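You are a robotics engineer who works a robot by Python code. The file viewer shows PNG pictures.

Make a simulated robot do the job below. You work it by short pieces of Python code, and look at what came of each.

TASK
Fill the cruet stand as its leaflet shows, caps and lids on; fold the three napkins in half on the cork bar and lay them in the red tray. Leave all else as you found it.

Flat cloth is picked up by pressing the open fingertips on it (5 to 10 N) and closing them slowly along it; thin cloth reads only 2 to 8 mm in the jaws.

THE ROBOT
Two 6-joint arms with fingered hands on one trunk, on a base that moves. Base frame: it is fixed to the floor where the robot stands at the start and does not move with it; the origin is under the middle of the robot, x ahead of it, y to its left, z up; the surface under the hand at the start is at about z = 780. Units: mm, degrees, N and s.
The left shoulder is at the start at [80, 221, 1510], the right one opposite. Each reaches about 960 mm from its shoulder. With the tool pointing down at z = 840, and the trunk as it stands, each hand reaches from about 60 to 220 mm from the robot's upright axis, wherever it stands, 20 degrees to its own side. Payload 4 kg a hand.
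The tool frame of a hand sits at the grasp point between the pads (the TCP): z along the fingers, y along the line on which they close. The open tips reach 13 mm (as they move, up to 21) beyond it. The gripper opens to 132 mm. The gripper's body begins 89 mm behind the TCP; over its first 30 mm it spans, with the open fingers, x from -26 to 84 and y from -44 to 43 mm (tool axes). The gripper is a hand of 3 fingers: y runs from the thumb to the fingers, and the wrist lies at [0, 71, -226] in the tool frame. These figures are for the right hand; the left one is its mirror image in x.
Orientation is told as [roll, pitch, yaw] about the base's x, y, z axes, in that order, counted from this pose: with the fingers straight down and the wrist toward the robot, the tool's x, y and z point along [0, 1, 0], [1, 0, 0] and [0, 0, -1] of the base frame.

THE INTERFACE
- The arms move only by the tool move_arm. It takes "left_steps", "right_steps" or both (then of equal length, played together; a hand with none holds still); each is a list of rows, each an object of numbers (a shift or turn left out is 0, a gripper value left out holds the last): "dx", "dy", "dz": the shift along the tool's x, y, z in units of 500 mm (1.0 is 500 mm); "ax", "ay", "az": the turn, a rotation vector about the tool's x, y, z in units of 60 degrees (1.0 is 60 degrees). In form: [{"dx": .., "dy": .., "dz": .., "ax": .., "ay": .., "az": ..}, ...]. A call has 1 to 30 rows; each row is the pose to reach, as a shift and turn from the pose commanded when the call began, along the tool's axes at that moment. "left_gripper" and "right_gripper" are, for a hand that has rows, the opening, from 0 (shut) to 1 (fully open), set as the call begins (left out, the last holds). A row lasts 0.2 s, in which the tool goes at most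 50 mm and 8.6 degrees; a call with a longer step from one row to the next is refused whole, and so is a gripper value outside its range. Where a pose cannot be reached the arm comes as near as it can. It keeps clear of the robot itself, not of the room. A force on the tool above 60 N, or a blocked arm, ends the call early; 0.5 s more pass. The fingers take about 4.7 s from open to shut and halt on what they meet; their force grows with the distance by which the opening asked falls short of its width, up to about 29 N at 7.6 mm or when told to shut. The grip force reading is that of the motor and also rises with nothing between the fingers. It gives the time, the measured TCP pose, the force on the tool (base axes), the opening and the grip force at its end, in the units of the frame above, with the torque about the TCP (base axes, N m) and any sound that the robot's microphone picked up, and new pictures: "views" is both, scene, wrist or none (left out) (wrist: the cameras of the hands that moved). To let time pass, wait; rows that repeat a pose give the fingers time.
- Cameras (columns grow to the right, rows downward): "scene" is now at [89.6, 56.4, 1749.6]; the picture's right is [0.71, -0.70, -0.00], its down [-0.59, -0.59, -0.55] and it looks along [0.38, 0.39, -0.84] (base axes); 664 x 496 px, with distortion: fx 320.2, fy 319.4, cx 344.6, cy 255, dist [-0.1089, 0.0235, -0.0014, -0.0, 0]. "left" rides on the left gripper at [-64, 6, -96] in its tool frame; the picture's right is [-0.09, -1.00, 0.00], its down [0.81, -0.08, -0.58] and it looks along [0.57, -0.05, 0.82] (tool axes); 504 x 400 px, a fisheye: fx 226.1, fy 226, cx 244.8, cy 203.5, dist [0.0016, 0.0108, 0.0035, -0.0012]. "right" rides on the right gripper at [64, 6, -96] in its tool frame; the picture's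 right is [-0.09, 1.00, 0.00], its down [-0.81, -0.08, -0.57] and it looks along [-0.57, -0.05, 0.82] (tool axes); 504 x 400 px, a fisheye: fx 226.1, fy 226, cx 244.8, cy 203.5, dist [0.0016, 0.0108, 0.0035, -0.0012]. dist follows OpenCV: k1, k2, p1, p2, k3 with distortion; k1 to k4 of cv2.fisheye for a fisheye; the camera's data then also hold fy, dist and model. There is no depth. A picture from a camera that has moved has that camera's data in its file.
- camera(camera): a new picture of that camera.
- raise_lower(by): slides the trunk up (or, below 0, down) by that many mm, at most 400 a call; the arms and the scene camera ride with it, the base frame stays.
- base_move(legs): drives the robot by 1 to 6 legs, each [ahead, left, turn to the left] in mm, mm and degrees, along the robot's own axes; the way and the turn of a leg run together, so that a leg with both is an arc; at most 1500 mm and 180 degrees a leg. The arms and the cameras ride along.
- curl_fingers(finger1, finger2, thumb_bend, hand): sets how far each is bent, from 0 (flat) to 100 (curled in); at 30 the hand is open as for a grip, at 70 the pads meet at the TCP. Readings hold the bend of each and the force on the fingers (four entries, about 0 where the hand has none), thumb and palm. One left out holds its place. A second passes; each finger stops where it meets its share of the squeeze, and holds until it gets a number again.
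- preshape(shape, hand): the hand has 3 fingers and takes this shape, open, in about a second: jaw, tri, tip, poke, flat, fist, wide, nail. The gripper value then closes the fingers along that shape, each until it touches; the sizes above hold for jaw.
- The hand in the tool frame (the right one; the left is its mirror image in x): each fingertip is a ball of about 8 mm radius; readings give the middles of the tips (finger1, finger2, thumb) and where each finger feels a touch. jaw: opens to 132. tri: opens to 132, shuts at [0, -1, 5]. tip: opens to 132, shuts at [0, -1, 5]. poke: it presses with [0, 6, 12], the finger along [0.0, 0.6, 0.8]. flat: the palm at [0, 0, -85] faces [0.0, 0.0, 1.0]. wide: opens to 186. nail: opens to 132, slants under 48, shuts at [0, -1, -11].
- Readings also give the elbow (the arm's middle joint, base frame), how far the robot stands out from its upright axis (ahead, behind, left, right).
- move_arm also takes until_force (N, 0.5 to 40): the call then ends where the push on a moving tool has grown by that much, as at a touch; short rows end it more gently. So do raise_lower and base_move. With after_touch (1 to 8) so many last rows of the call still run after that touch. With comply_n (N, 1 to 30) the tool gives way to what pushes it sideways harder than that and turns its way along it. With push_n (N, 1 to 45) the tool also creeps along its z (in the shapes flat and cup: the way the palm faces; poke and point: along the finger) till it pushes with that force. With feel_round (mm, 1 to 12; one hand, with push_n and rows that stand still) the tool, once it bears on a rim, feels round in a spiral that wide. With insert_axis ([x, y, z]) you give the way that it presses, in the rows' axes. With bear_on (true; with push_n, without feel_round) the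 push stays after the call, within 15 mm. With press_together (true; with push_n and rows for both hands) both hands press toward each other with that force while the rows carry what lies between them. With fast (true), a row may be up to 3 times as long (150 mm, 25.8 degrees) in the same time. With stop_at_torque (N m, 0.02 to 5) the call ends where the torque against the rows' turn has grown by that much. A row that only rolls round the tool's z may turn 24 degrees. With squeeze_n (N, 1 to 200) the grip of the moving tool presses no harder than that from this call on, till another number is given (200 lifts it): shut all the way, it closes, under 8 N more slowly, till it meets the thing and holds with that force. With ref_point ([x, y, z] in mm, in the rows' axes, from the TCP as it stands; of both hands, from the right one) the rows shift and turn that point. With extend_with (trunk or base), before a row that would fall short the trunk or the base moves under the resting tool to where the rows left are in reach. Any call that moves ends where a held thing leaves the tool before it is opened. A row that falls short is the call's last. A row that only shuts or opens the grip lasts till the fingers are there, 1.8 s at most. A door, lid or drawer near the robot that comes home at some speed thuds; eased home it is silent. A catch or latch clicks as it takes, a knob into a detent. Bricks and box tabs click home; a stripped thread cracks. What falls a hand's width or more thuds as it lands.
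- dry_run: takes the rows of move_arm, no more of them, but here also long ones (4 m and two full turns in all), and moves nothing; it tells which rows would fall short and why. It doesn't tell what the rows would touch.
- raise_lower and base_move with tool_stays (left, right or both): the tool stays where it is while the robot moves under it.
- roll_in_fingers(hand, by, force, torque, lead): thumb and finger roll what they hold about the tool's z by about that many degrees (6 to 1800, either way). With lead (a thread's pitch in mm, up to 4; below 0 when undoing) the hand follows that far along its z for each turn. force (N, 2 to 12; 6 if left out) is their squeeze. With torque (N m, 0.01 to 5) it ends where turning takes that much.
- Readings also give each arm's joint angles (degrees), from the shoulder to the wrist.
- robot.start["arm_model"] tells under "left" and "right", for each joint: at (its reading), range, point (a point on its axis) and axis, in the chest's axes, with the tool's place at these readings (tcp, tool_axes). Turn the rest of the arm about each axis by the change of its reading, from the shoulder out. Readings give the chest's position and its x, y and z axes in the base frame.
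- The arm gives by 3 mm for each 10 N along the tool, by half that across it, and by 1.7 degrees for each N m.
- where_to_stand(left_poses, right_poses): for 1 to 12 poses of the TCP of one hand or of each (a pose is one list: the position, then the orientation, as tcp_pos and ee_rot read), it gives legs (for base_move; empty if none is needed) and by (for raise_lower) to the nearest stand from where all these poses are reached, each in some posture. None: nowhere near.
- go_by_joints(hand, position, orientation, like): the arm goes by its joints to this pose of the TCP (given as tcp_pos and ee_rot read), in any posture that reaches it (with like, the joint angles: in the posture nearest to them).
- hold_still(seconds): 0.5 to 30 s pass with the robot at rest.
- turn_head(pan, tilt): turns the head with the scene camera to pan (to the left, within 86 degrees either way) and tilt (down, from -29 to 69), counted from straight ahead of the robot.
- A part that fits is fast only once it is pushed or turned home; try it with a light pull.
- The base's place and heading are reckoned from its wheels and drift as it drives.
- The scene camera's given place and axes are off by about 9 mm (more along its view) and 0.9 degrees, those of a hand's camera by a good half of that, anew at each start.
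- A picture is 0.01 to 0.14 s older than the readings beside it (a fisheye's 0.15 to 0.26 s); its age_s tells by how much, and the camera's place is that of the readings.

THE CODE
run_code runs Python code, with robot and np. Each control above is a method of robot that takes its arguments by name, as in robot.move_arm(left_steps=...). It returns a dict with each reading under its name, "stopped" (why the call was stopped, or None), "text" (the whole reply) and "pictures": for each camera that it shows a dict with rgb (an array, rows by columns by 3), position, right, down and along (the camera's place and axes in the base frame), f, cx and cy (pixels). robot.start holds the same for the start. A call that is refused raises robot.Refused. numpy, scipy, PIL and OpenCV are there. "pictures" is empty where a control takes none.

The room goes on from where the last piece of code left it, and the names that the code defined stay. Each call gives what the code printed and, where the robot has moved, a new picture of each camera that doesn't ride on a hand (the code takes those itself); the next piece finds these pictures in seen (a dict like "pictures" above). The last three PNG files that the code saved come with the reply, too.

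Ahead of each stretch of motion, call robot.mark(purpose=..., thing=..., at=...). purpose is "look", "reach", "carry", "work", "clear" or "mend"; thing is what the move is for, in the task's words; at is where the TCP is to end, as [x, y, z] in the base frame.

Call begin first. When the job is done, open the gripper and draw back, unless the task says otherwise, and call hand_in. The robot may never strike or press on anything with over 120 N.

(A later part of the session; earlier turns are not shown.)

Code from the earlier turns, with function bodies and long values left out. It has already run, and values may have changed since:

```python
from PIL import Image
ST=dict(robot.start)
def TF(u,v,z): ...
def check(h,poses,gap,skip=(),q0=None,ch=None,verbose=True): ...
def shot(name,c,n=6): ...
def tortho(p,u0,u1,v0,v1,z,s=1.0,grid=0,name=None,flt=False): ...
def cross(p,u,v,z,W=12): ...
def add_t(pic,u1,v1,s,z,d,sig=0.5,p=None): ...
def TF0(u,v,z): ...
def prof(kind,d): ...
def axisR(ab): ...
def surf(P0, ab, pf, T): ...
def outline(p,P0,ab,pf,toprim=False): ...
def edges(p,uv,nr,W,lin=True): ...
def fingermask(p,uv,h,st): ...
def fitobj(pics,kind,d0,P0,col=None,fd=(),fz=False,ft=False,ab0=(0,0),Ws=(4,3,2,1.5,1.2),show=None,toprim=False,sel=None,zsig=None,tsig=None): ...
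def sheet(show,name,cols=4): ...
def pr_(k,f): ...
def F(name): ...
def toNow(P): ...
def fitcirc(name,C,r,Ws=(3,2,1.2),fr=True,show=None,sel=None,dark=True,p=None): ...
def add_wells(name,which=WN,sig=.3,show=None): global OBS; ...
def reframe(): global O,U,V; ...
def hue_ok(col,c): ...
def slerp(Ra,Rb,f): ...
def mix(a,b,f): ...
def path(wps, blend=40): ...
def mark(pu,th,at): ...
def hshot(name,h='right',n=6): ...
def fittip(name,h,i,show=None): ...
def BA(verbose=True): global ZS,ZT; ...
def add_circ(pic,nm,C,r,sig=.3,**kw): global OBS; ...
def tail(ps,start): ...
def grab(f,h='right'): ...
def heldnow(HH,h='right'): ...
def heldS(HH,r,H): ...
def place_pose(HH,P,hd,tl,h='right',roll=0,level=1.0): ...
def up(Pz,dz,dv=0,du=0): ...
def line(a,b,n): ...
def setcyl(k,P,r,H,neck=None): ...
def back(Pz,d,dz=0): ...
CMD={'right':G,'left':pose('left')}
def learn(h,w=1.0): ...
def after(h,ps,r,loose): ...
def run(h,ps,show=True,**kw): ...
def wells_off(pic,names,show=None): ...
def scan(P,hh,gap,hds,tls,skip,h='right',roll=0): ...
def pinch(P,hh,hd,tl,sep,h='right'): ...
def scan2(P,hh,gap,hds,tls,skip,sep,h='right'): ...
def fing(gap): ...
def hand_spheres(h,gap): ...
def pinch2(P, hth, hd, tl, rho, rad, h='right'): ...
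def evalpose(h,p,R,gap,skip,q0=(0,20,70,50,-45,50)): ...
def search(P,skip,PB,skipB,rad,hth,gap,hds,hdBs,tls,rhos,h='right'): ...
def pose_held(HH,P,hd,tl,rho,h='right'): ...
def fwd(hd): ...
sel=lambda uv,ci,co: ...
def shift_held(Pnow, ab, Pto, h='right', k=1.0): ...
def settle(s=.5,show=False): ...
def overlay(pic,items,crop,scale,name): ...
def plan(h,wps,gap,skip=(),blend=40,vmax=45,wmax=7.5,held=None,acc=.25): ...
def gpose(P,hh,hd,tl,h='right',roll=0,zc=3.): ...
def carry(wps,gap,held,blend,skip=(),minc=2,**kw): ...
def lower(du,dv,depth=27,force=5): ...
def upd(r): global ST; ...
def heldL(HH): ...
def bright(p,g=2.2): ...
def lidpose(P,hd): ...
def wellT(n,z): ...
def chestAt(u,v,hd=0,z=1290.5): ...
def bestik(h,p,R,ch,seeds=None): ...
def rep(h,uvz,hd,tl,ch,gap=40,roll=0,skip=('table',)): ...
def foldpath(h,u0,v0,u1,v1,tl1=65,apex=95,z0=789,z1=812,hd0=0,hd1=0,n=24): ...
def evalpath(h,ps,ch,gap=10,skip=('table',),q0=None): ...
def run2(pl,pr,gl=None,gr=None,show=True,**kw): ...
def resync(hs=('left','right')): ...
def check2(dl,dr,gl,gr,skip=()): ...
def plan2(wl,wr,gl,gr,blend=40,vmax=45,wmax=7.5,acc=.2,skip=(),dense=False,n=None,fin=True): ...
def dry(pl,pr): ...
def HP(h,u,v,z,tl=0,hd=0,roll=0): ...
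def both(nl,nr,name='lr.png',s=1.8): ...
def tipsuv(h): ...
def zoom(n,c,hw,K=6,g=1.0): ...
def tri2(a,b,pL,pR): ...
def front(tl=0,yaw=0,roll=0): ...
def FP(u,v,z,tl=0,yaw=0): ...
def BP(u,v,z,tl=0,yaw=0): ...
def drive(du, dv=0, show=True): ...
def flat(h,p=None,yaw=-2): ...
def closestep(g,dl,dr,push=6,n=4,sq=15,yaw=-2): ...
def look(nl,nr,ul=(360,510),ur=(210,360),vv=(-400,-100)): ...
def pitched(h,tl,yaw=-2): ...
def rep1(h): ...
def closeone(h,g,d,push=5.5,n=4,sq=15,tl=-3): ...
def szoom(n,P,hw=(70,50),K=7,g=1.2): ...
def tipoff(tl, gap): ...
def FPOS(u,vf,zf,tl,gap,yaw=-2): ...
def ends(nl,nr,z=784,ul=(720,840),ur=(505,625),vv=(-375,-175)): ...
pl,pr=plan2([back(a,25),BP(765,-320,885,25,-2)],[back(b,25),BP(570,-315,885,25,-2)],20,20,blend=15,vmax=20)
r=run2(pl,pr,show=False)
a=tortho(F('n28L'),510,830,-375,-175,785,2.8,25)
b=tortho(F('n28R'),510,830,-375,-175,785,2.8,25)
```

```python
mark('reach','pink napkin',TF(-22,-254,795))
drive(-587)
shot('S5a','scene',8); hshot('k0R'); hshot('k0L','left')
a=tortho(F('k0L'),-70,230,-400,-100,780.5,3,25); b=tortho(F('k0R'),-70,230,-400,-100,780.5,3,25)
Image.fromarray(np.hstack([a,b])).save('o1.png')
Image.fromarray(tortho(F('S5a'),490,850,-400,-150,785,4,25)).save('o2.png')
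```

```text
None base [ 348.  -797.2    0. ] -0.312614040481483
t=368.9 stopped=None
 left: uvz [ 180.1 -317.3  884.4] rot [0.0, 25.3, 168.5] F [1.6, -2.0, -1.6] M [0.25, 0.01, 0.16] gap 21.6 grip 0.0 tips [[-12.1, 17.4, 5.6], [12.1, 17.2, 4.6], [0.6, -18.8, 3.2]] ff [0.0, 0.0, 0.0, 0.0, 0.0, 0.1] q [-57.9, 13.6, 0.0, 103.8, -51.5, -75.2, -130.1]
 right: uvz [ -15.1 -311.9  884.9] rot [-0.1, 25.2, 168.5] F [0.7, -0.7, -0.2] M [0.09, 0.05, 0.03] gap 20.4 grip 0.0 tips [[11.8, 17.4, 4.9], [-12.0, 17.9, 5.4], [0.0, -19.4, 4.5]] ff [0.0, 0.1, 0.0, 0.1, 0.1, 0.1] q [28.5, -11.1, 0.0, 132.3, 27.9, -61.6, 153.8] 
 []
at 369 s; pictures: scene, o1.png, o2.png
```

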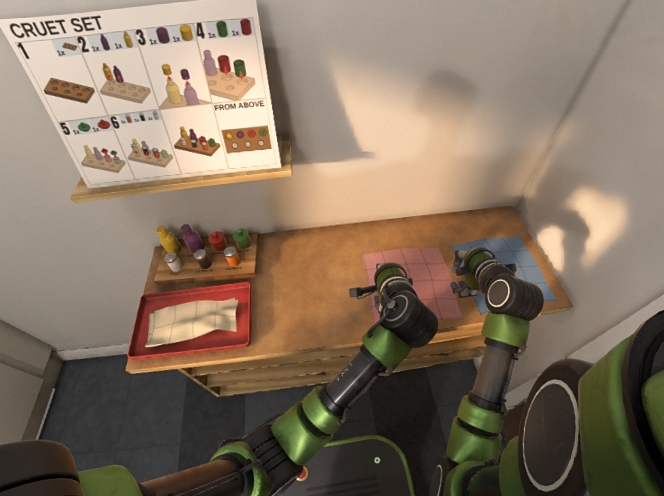

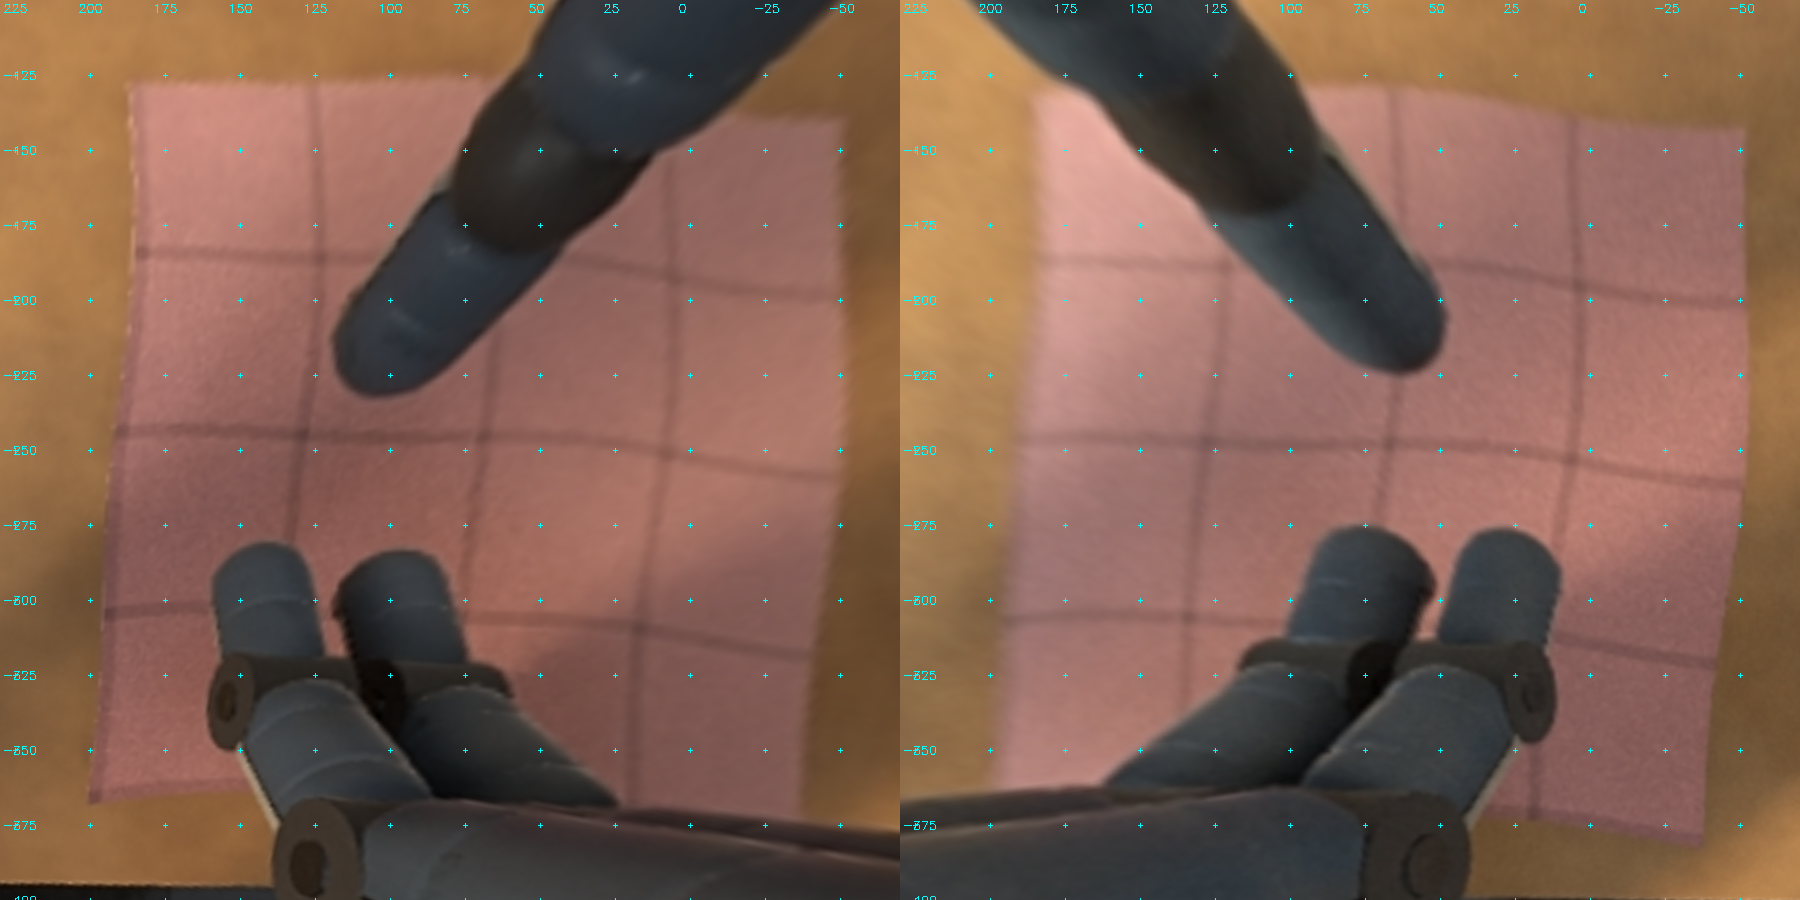

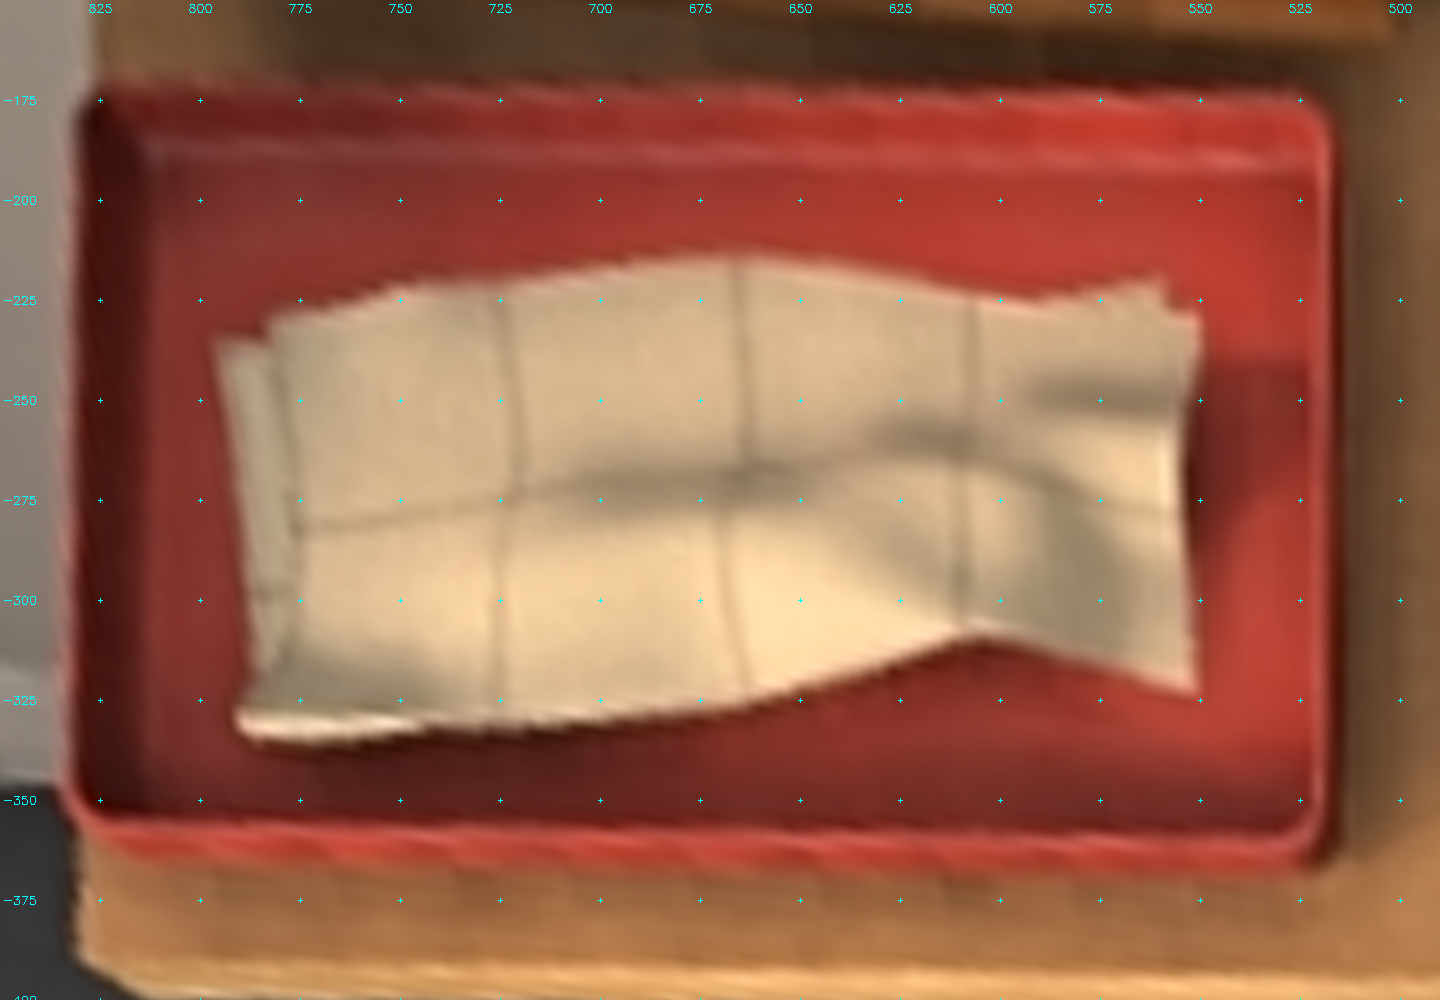

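```python
YW=-5
GL=BP(171,-246,801,-1,YW); GR=BP(-29.5,-260,801,-1,YW)
pl,pr=plan2([up(GL,22,-4),GL],[up(GR,22,-4),GR],50,50,blend=20,vmax=30,skip=('table',))
r=run2(pl,pr,gl=51,gr=51,show=False)
mark('work','pink napkin',TF(-29.5,-260,795))
a,b=CMD['left'],CMD['right']
r=run2([up(a,-3)]*5,[up(b,-3)]*5,push_n=7,show=False); rep1('left'); rep1('right')
a,b=pitched('left',-1.3,YW),pitched('right',-1.3,YW)
r=run2([a]*10,[b]*10,gl=20,gr=20,push_n=7,squeeze_n=5,show=False); print(ST['clock'],r['stopped'])
settle(); rep1('left'); rep1('right'); hshot('k1R'); hshot('k1L','left'); both('k1L','k1R'); look('k1L','k1R',(70,220),(-80,70))
```

```text
left 14 rows; ik err 0.0 clear [('wall', 183), ('shelf', 198), ('trN', 208), ('trR', 208)] q end [-44.0, 29.0, 75.0, -24.0, -73.0, -140.0] min|j6| 73.0 margin 31 max dq 3.0
right 14 rows; ik err 0.0 clear [('wall', 197), ('side', 256), ('shelf', 367), ('leaf', 395)] q end [20.0, 8.0, 106.0, 10.0, -76.0, 165.0] min|j6| 62.0 margin 7 max dq 2.7
 arm gap 79.4
 rows 7
   left [ 170.8 -245.4  795. ] [  0.2  -0.3 165.4] F [1.0, -0.1, 8.7] M [0.04, -0.21, 0.03] gap 51.0 grip 0.1 [[-277.0, 790.0], [-280.0, 790.0], [-211.0, 791.0]]
   right [ -29.7 -260.1  794.9] [ -0.2  -0.4 165.5] F [0.3, 0.9, 6.8] M [0.03, 0.0, 0.03] gap 51.2 grip 0.1 [[-295.0, 790.0], [-292.0, 790.0], [-226.0, 791.0]]
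373.9 stopped in row 5 (right hand): the held thing left the tool; the commanded pose is now the measured one
   left [ 170.2 -243.2  795.9] [  0.   -0.9 165.5] F [1.3, -0.4, 0.4] M [0.05, 0.04, 0.01] gap 23.0 grip 0.1 [[-260.0, 791.0], [-262.0, 792.0], [-221.0, 791.0]]
   right [ -31.  -259.   794.5] [  0.   -1.  165.5] F [0.6, 0.2, 0.4] M [-0.04, 0.09, 0.0] gap 21.1 grip 0.0 [[-274.0, 790.0], [-272.0, 791.0], [-241.0, 791.0]]
at 374 s; pictures: scene, lr.png, o1.png
```

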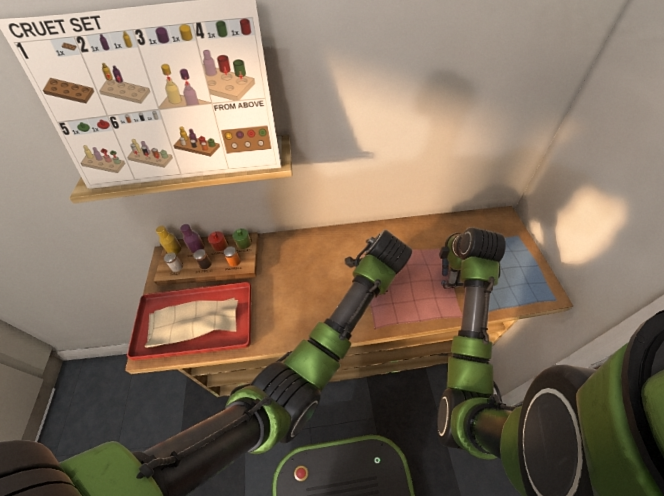

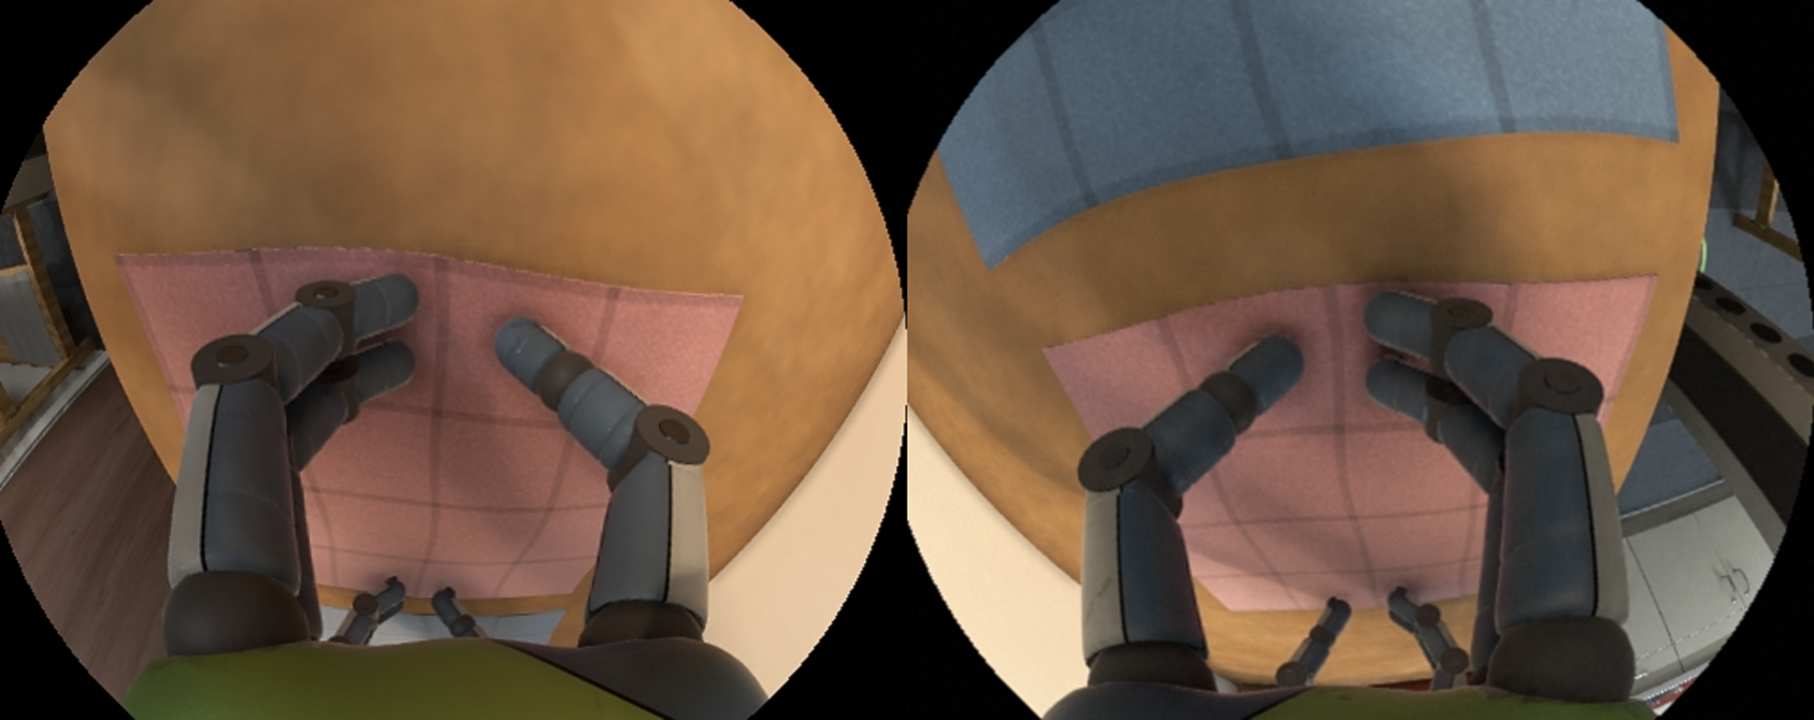

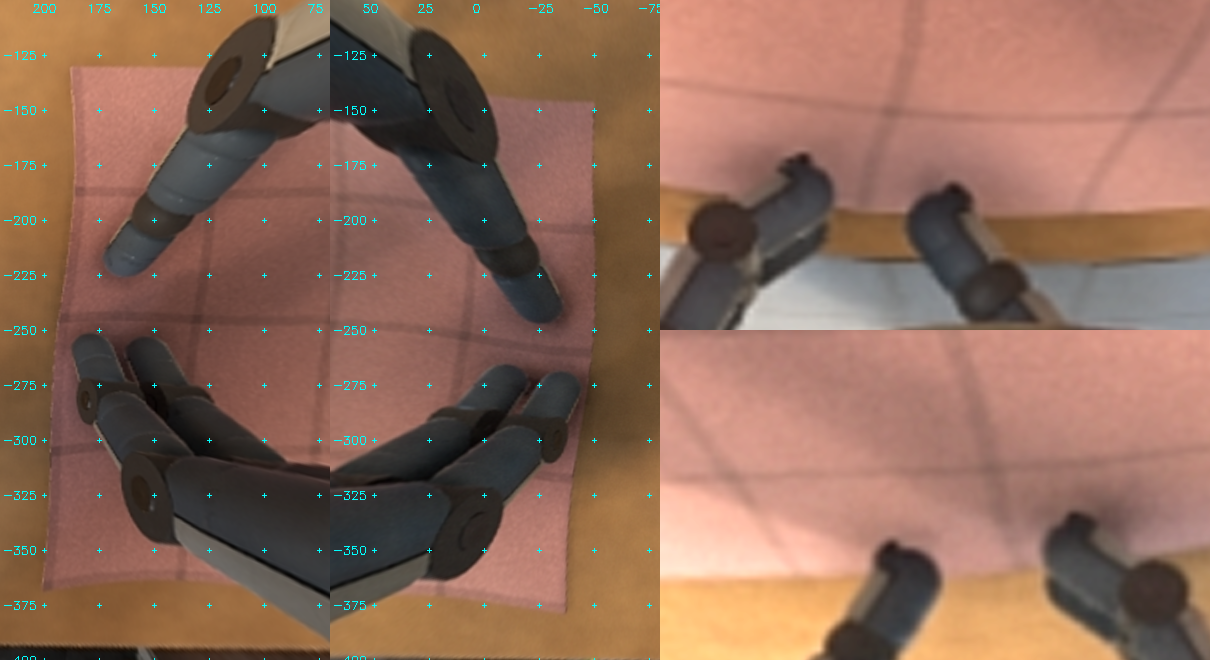

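```python
mark('mend','pink napkin',TF(-29.5,-260,795))
resync()
GL=BP(171,-247.5,802,-.5,YW); GR=BP(-29.5,-261,802,-.5,YW)
r=run2([up(GL,1)],[up(GR,1)],show=False)
r=run2([GL],[GR],gl=78,gr=78,show=False); rep1('left'); rep1('right')
mark('work','pink napkin',TF(-29.5,-260,795))
a,b=CMD['left'],CMD['right']
r=run2([up(a,-3.5)]*5,[up(b,-3.5)]*5,push_n=9,show=False); rep1('left'); rep1('right')
a,b=pitched('left',-.7,YW),pitched('right',-.7,YW)
r=run2([a]*8,[b]*8,gl=54,gr=54,push_n=9,squeeze_n=7,show=False); print(ST['clock'],r['stopped'])
settle(); rep1('left'); rep1('right'); hshot('k2R'); hshot('k2L','left'); both('k2L','k2R'); look('k2L','k2R',(70,220),(-80,70))
```

```text
left [ 170.8 -247.7  801.4] [  0.   -0.5 165.5] F [0.7, -0.4, -0.7] M [0.09, 0.06, 0.0] gap 77.6 grip 0.0 [[-293.0, 797.0], [-295.0, 796.0], [-200.0, 797.0]]
   right [ -28.6 -260.8  801.9] [  0.   -0.5 165.5] F [0.1, -0.5, 0.4] M [0.08, -0.01, 0.0] gap 77.8 grip 0.0 [[-308.0, 798.0], [-307.0, 796.0], [-213.0, 797.0]]
   left [ 170.9 -247.2  794.6] [  0.   -0.3 165.5] F [0.9, 1.8, 9.7] M [0.2, 0.07, -0.01] gap 76.9 grip 0.1 [[-293.0, 790.0], [-294.0, 789.0], [-200.0, 791.0]]
   right [ -28.3 -260.3  794.4] [ 1.000e-01 -3.000e-01  1.655e+02] F [-0.1, -1.6, 10.9] M [0.06, 0.19, 0.0] gap 77.3 grip 0.0 [[-308.0, 790.0], [-307.0, 789.0], [-212.0, 790.0]]
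380.7 None
   left [ 170.4 -247.2  795.1] [ 1.000e-01 -2.000e-01  1.655e+02] F [-0.5, 0.6, 10.7] M [0.06, 0.05, 0.03] gap 48.2 grip 0.2 [[-281.0, 790.0], [-280.0, 790.0], [-216.0, 791.0]]
   right [ -28.2 -260.8  794.8] [ 0.000e+00 -1.000e-01  1.655e+02] F [-1.3, 1.0, 9.5] M [-0.03, -0.05, 0.0] gap 48.2 grip 0.5 [[-295.0, 790.0], [-294.0, 790.0], [-230.0, 790.0]]
at 381 s; pictures: scene, lr.png, o1.png
```

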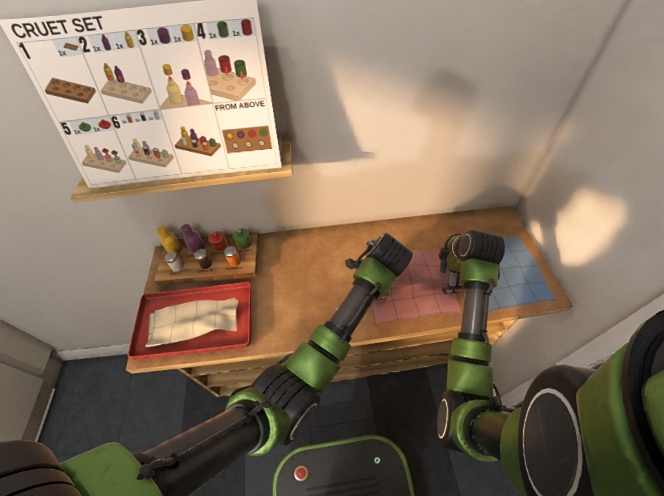

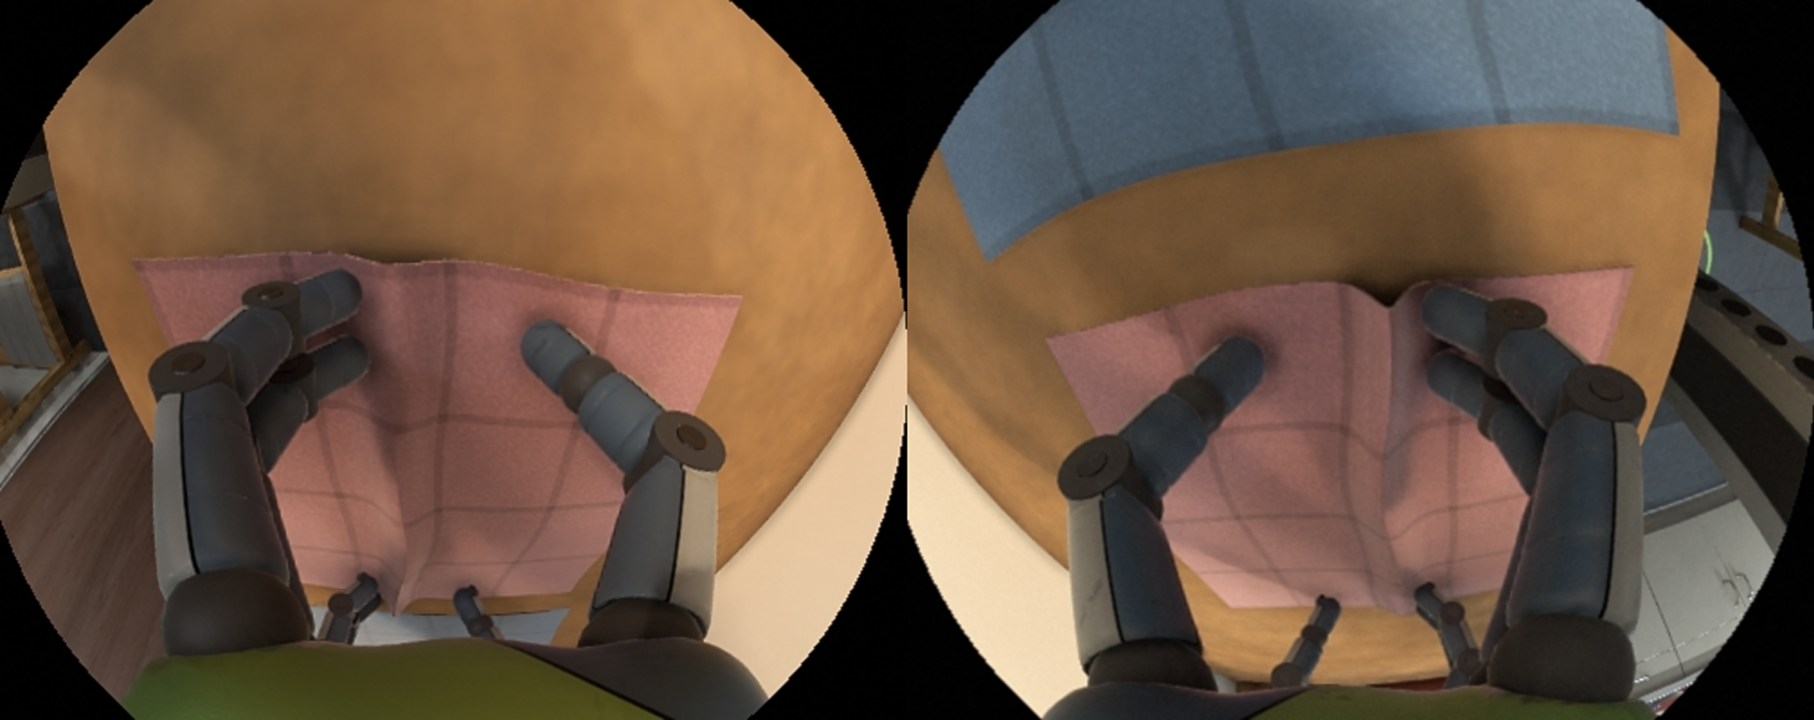

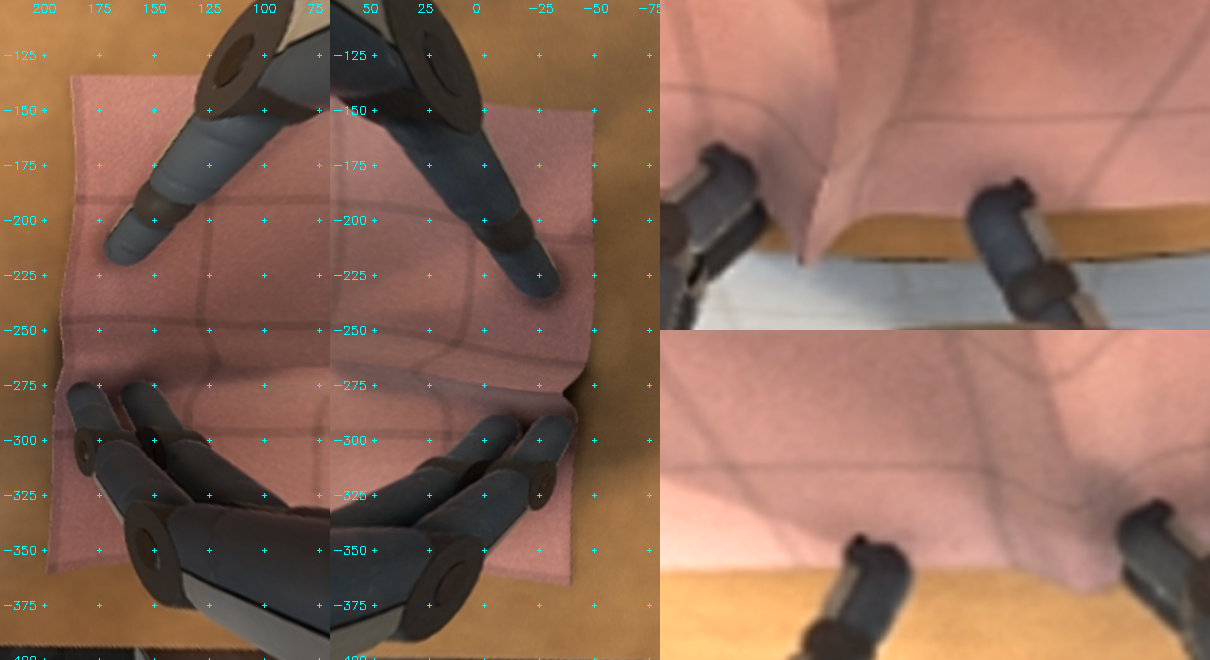

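```python
resync()
pl=[BP(171,-247,801,0,YW),BP(171,-243,803,0,YW),BP(171,-239,801,0,YW),BP(171,-236.5,798,0,YW),BP(171,-236,797.5,0,YW)]
pr=[BP(-29,-260,804,0,YW),BP(-29,-252,809,0,YW),BP(-29,-246,805,0,YW),BP(-29,-241,799,0,YW),BP(-29,-240,797.5,0,YW)]
r=run2(pl,pr,show=False)
a,b=CMD['left'],CMD['right']
r=run2([up(a,-1)]*4,[up(b,-1)]*4,push_n=9,show=False)
settle(); rep1('left'); rep1('right'); hshot('k3R'); hshot('k3L','left'); both('k3L','k3R'); look('k3L','k3R',(70,220),(-80,70))
```

```text
left [ 171.2 -239.9  795.2] [ 1.00e-01 -1.00e-01  1.65e+02] F [-0.5, -0.2, 9.1] M [0.29, 0.17, 0.04] gap 53.3 grip 0.1 [[-273.0, 791.0], [-275.0, 790.0], [-205.0, 791.0]]
   right [ -28.8 -245.7  795. ] [-1.00e-01 -2.00e-01  1.65e+02] F [-1.7, 1.9, 7.8] M [-0.04, -0.15, -0.02] gap 53.5 grip 0.2 [[-281.0, 790.0], [-280.0, 790.0], [-210.0, 791.0]]
at 384 s; pictures: scene, lr.png, o1.png
```

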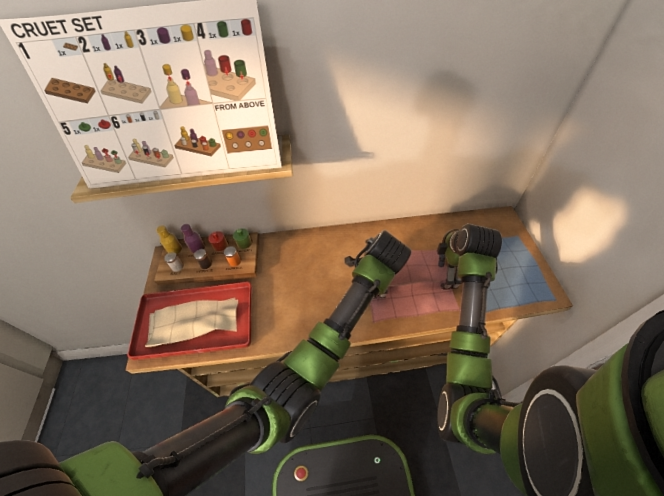

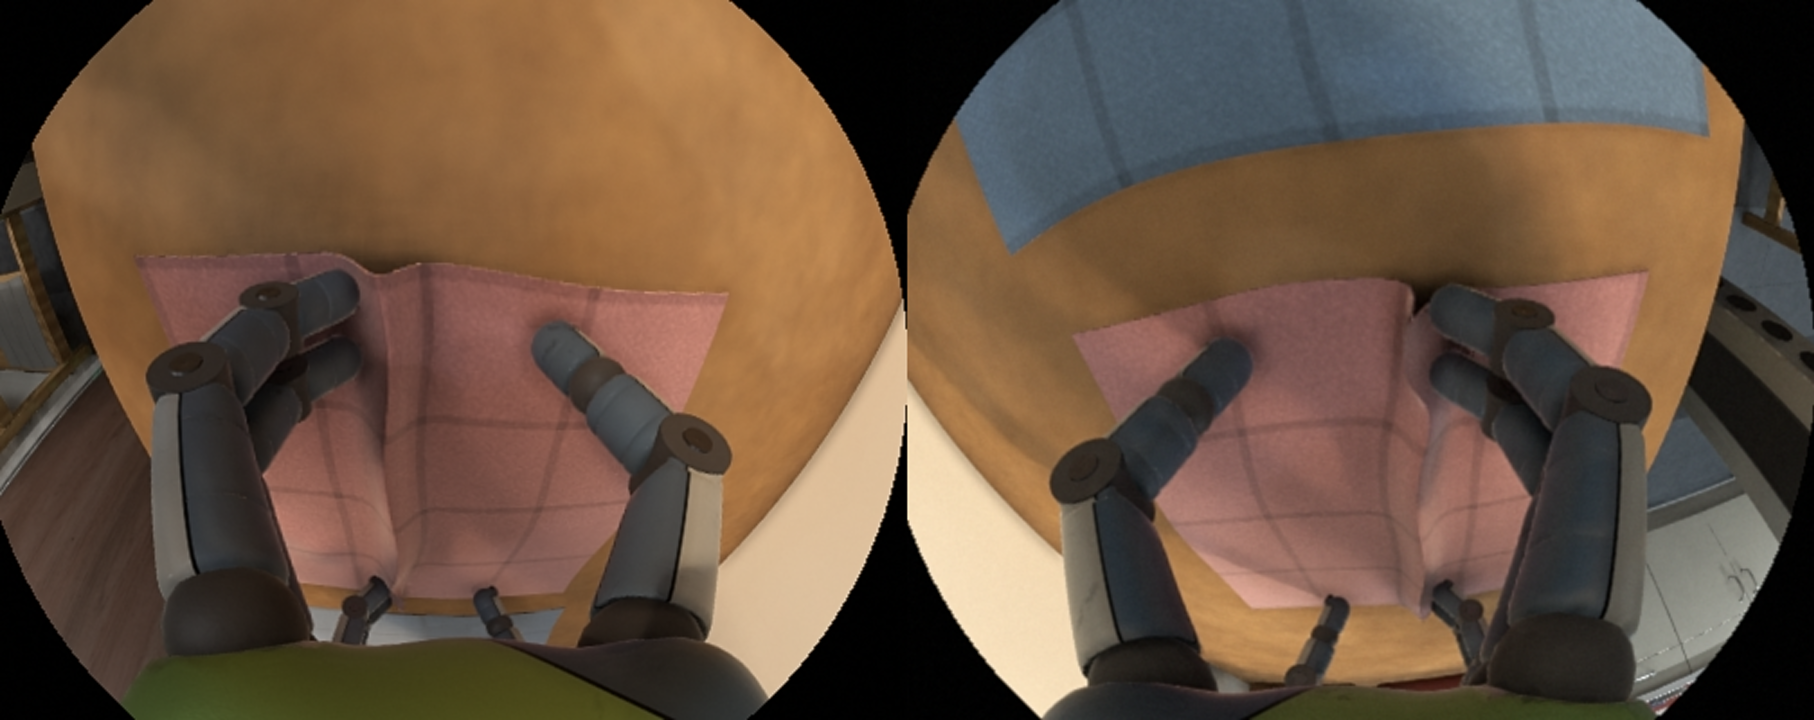

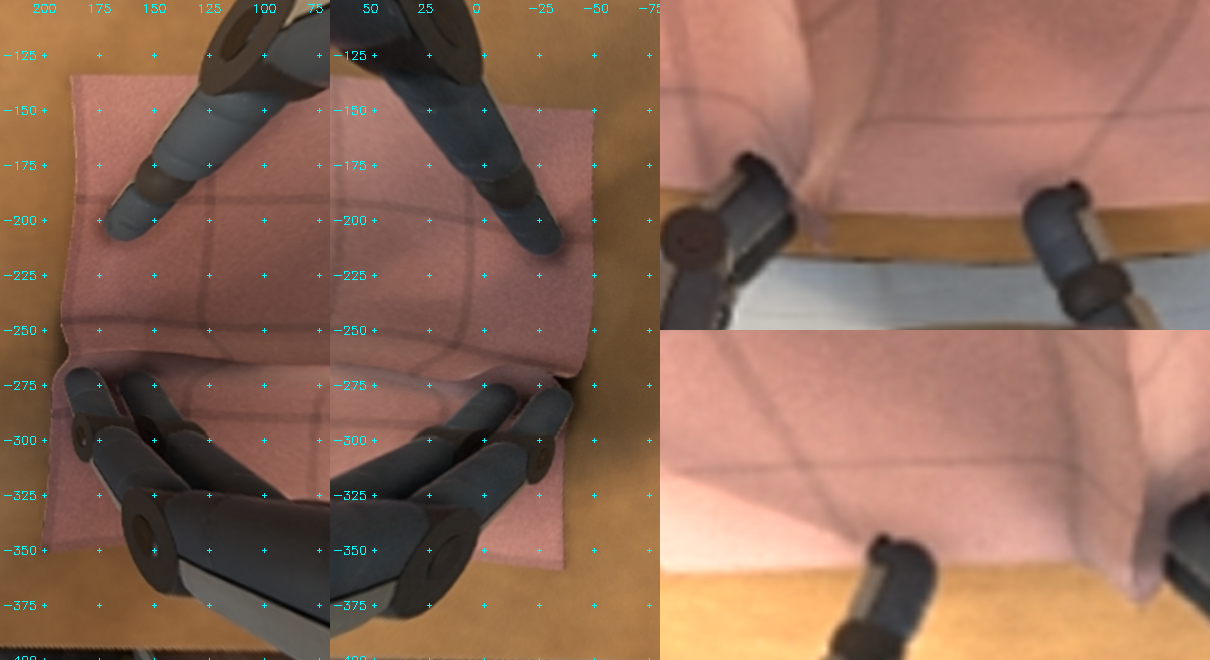

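```python
a,b=pitched('left',0,YW),pitched('right',0,YW)
fr=[.35,.6,.8,.95,1,1]
r=run2([up(a,0,-13*f) for f in fr],[up(b,0,-15*f) for f in fr],gl=78,gr=80,push_n=7,show=False); print(r['stopped'])
settle(); rep1('left'); rep1('right'); hshot('k4R'); hshot('k4L','left'); both('k4L','k4R'); look('k4L','k4R',(70,220),(-80,70))
```

```text
None
   left [ 171.3 -252.4  794.8] [ 1.00e-01 -3.00e-01  1.65e+02] F [0.4, 0.9, 9.6] M [0.21, 0.2, -0.03] gap 73.9 grip 0.8 [[-290.0, 790.0], [-300.0, 791.0], [-203.0, 790.0]]
   right [ -28.2 -261.1  794.2] [  0.   -0.6 165. ] F [-1.3, 0.7, 7.3] M [0.18, 0.48, -0.03] gap 72.0 grip 0.7 [[-306.0, 790.0], [-304.0, 790.0], [-215.0, 792.0]]
at 386 s; pictures: scene, lr.png, o1.png
```

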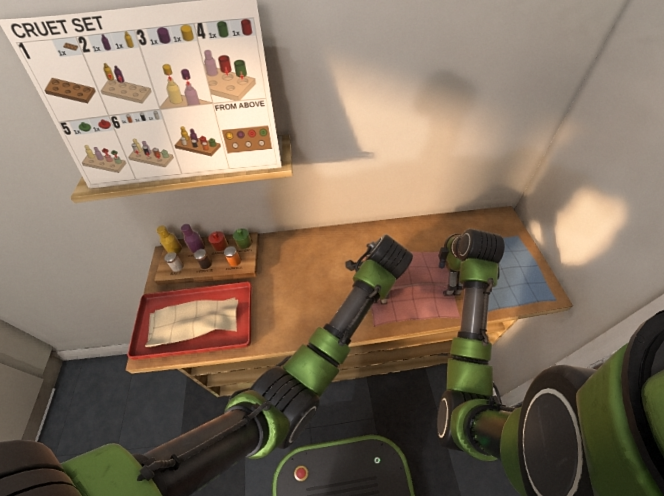

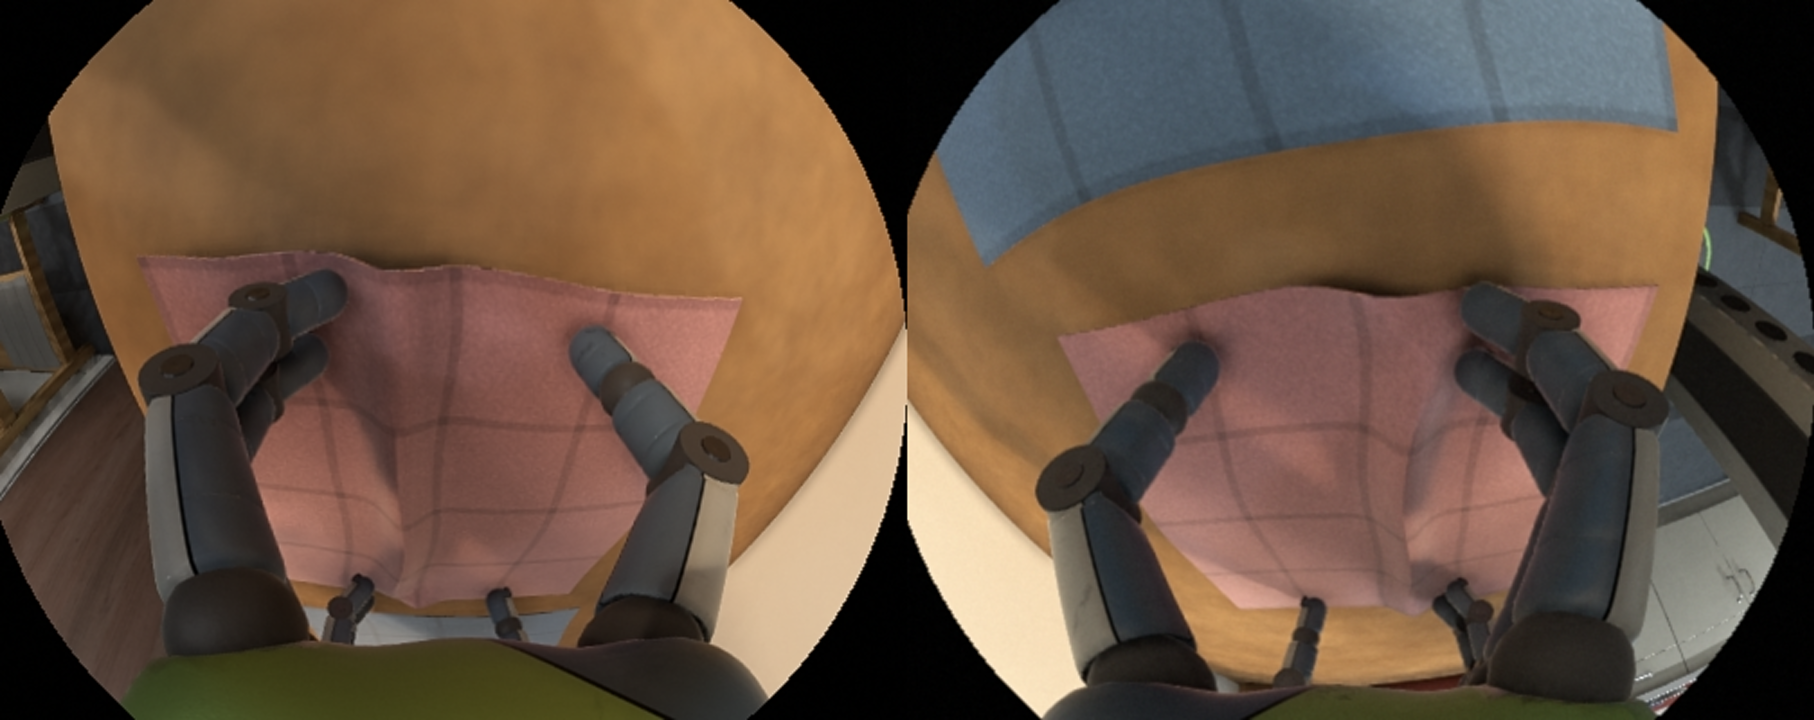

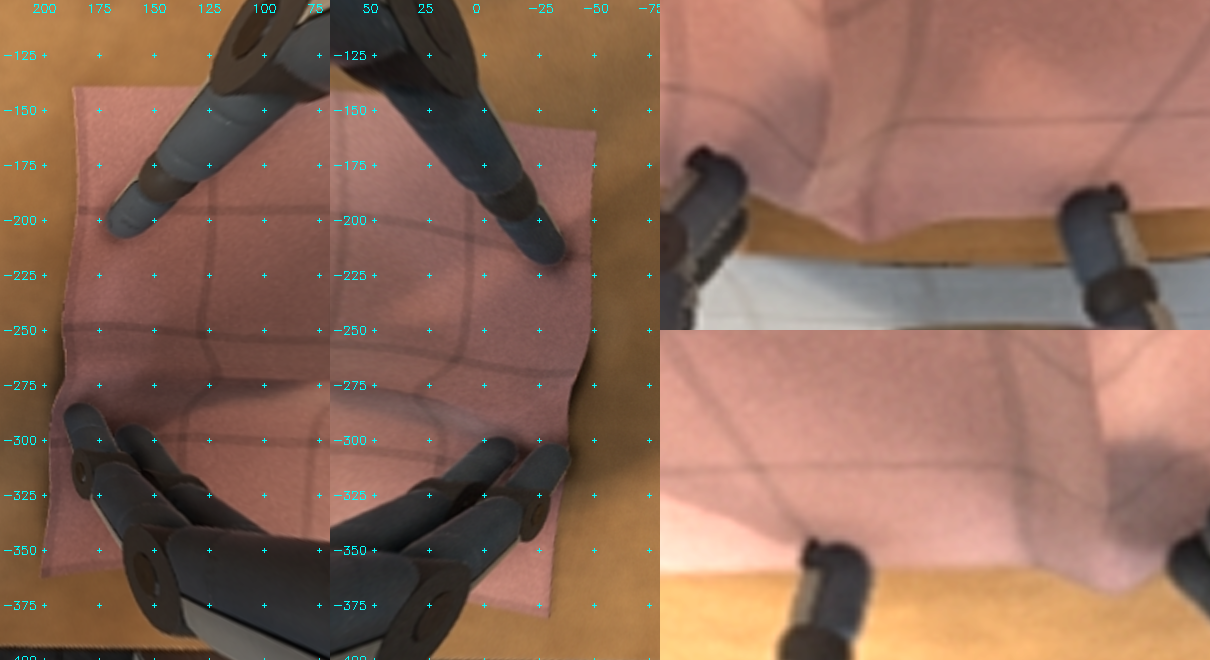

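```python
resync()
a,b=pitched('left',0,YW),pitched('right',0,YW)
r=run2([up(a,12),up(a,20)],[up(b,12),up(b,20)],show=False)
r=run2([BP(170.5,-244,815,0,YW),BP(170.5,-238,815,0,YW),BP(170.5,-237,814,0,YW)],[BP(-28,-256,815,0,YW),BP(-28,-252,815,0,YW),BP(-28,-251,814,0,YW)],gl=60,gr=60,show=False); rep1('left'); rep1('right')
a,b=CMD['left'],CMD['right']
r=run2([up(a,-d) for d in (4,8,11,13,14,14,14)],[up(b,-d) for d in (4,8,11,13,14,14,14)],push_n=9,show=False)
settle(); rep1('left'); rep1('right'); hshot('k5R'); hshot('k5L','left'); both('k5L','k5R'); look('k5L','k5R',(70,220),(-80,70))
```

```text
left [ 170.3 -237.2  811.9] [  0.    0.  165.5] F [0.9, -0.8, -0.7] M [0.13, 0.08, 0.01] gap 60.1 grip 0.0 [[-275.0, 807.0], [-276.0, 806.0], [-199.0, 808.0]]
   right [ -28.7 -251.2  813. ] [-1.000e-01  3.000e-01  1.655e+02] F [-0.2, -0.3, 0.5] M [0.04, -0.02, -0.01] gap 58.1 grip 0.0 [[-289.0, 808.0], [-286.0, 808.0], [-213.0, 810.0]]
   left [ 170.4 -236.8  795.1] [ 1.000e-01 -1.000e-01  1.655e+02] F [-1.9, 3.0, 12.2] M [0.12, 0.19, 0.01] gap 60.2 grip 0.1 [[-275.0, 790.0], [-275.0, 790.0], [-198.0, 791.0]]
   right [ -28.2 -250.6  795.1] [  0.    0.  165.5] F [0.7, 0.6, 9.9] M [0.03, 0.39, -0.03] gap 59.5 grip 0.1 [[-289.0, 790.0], [-288.0, 790.0], [-212.0, 791.0]]
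at 391 s; pictures: scene, lr.png, o1.png
```

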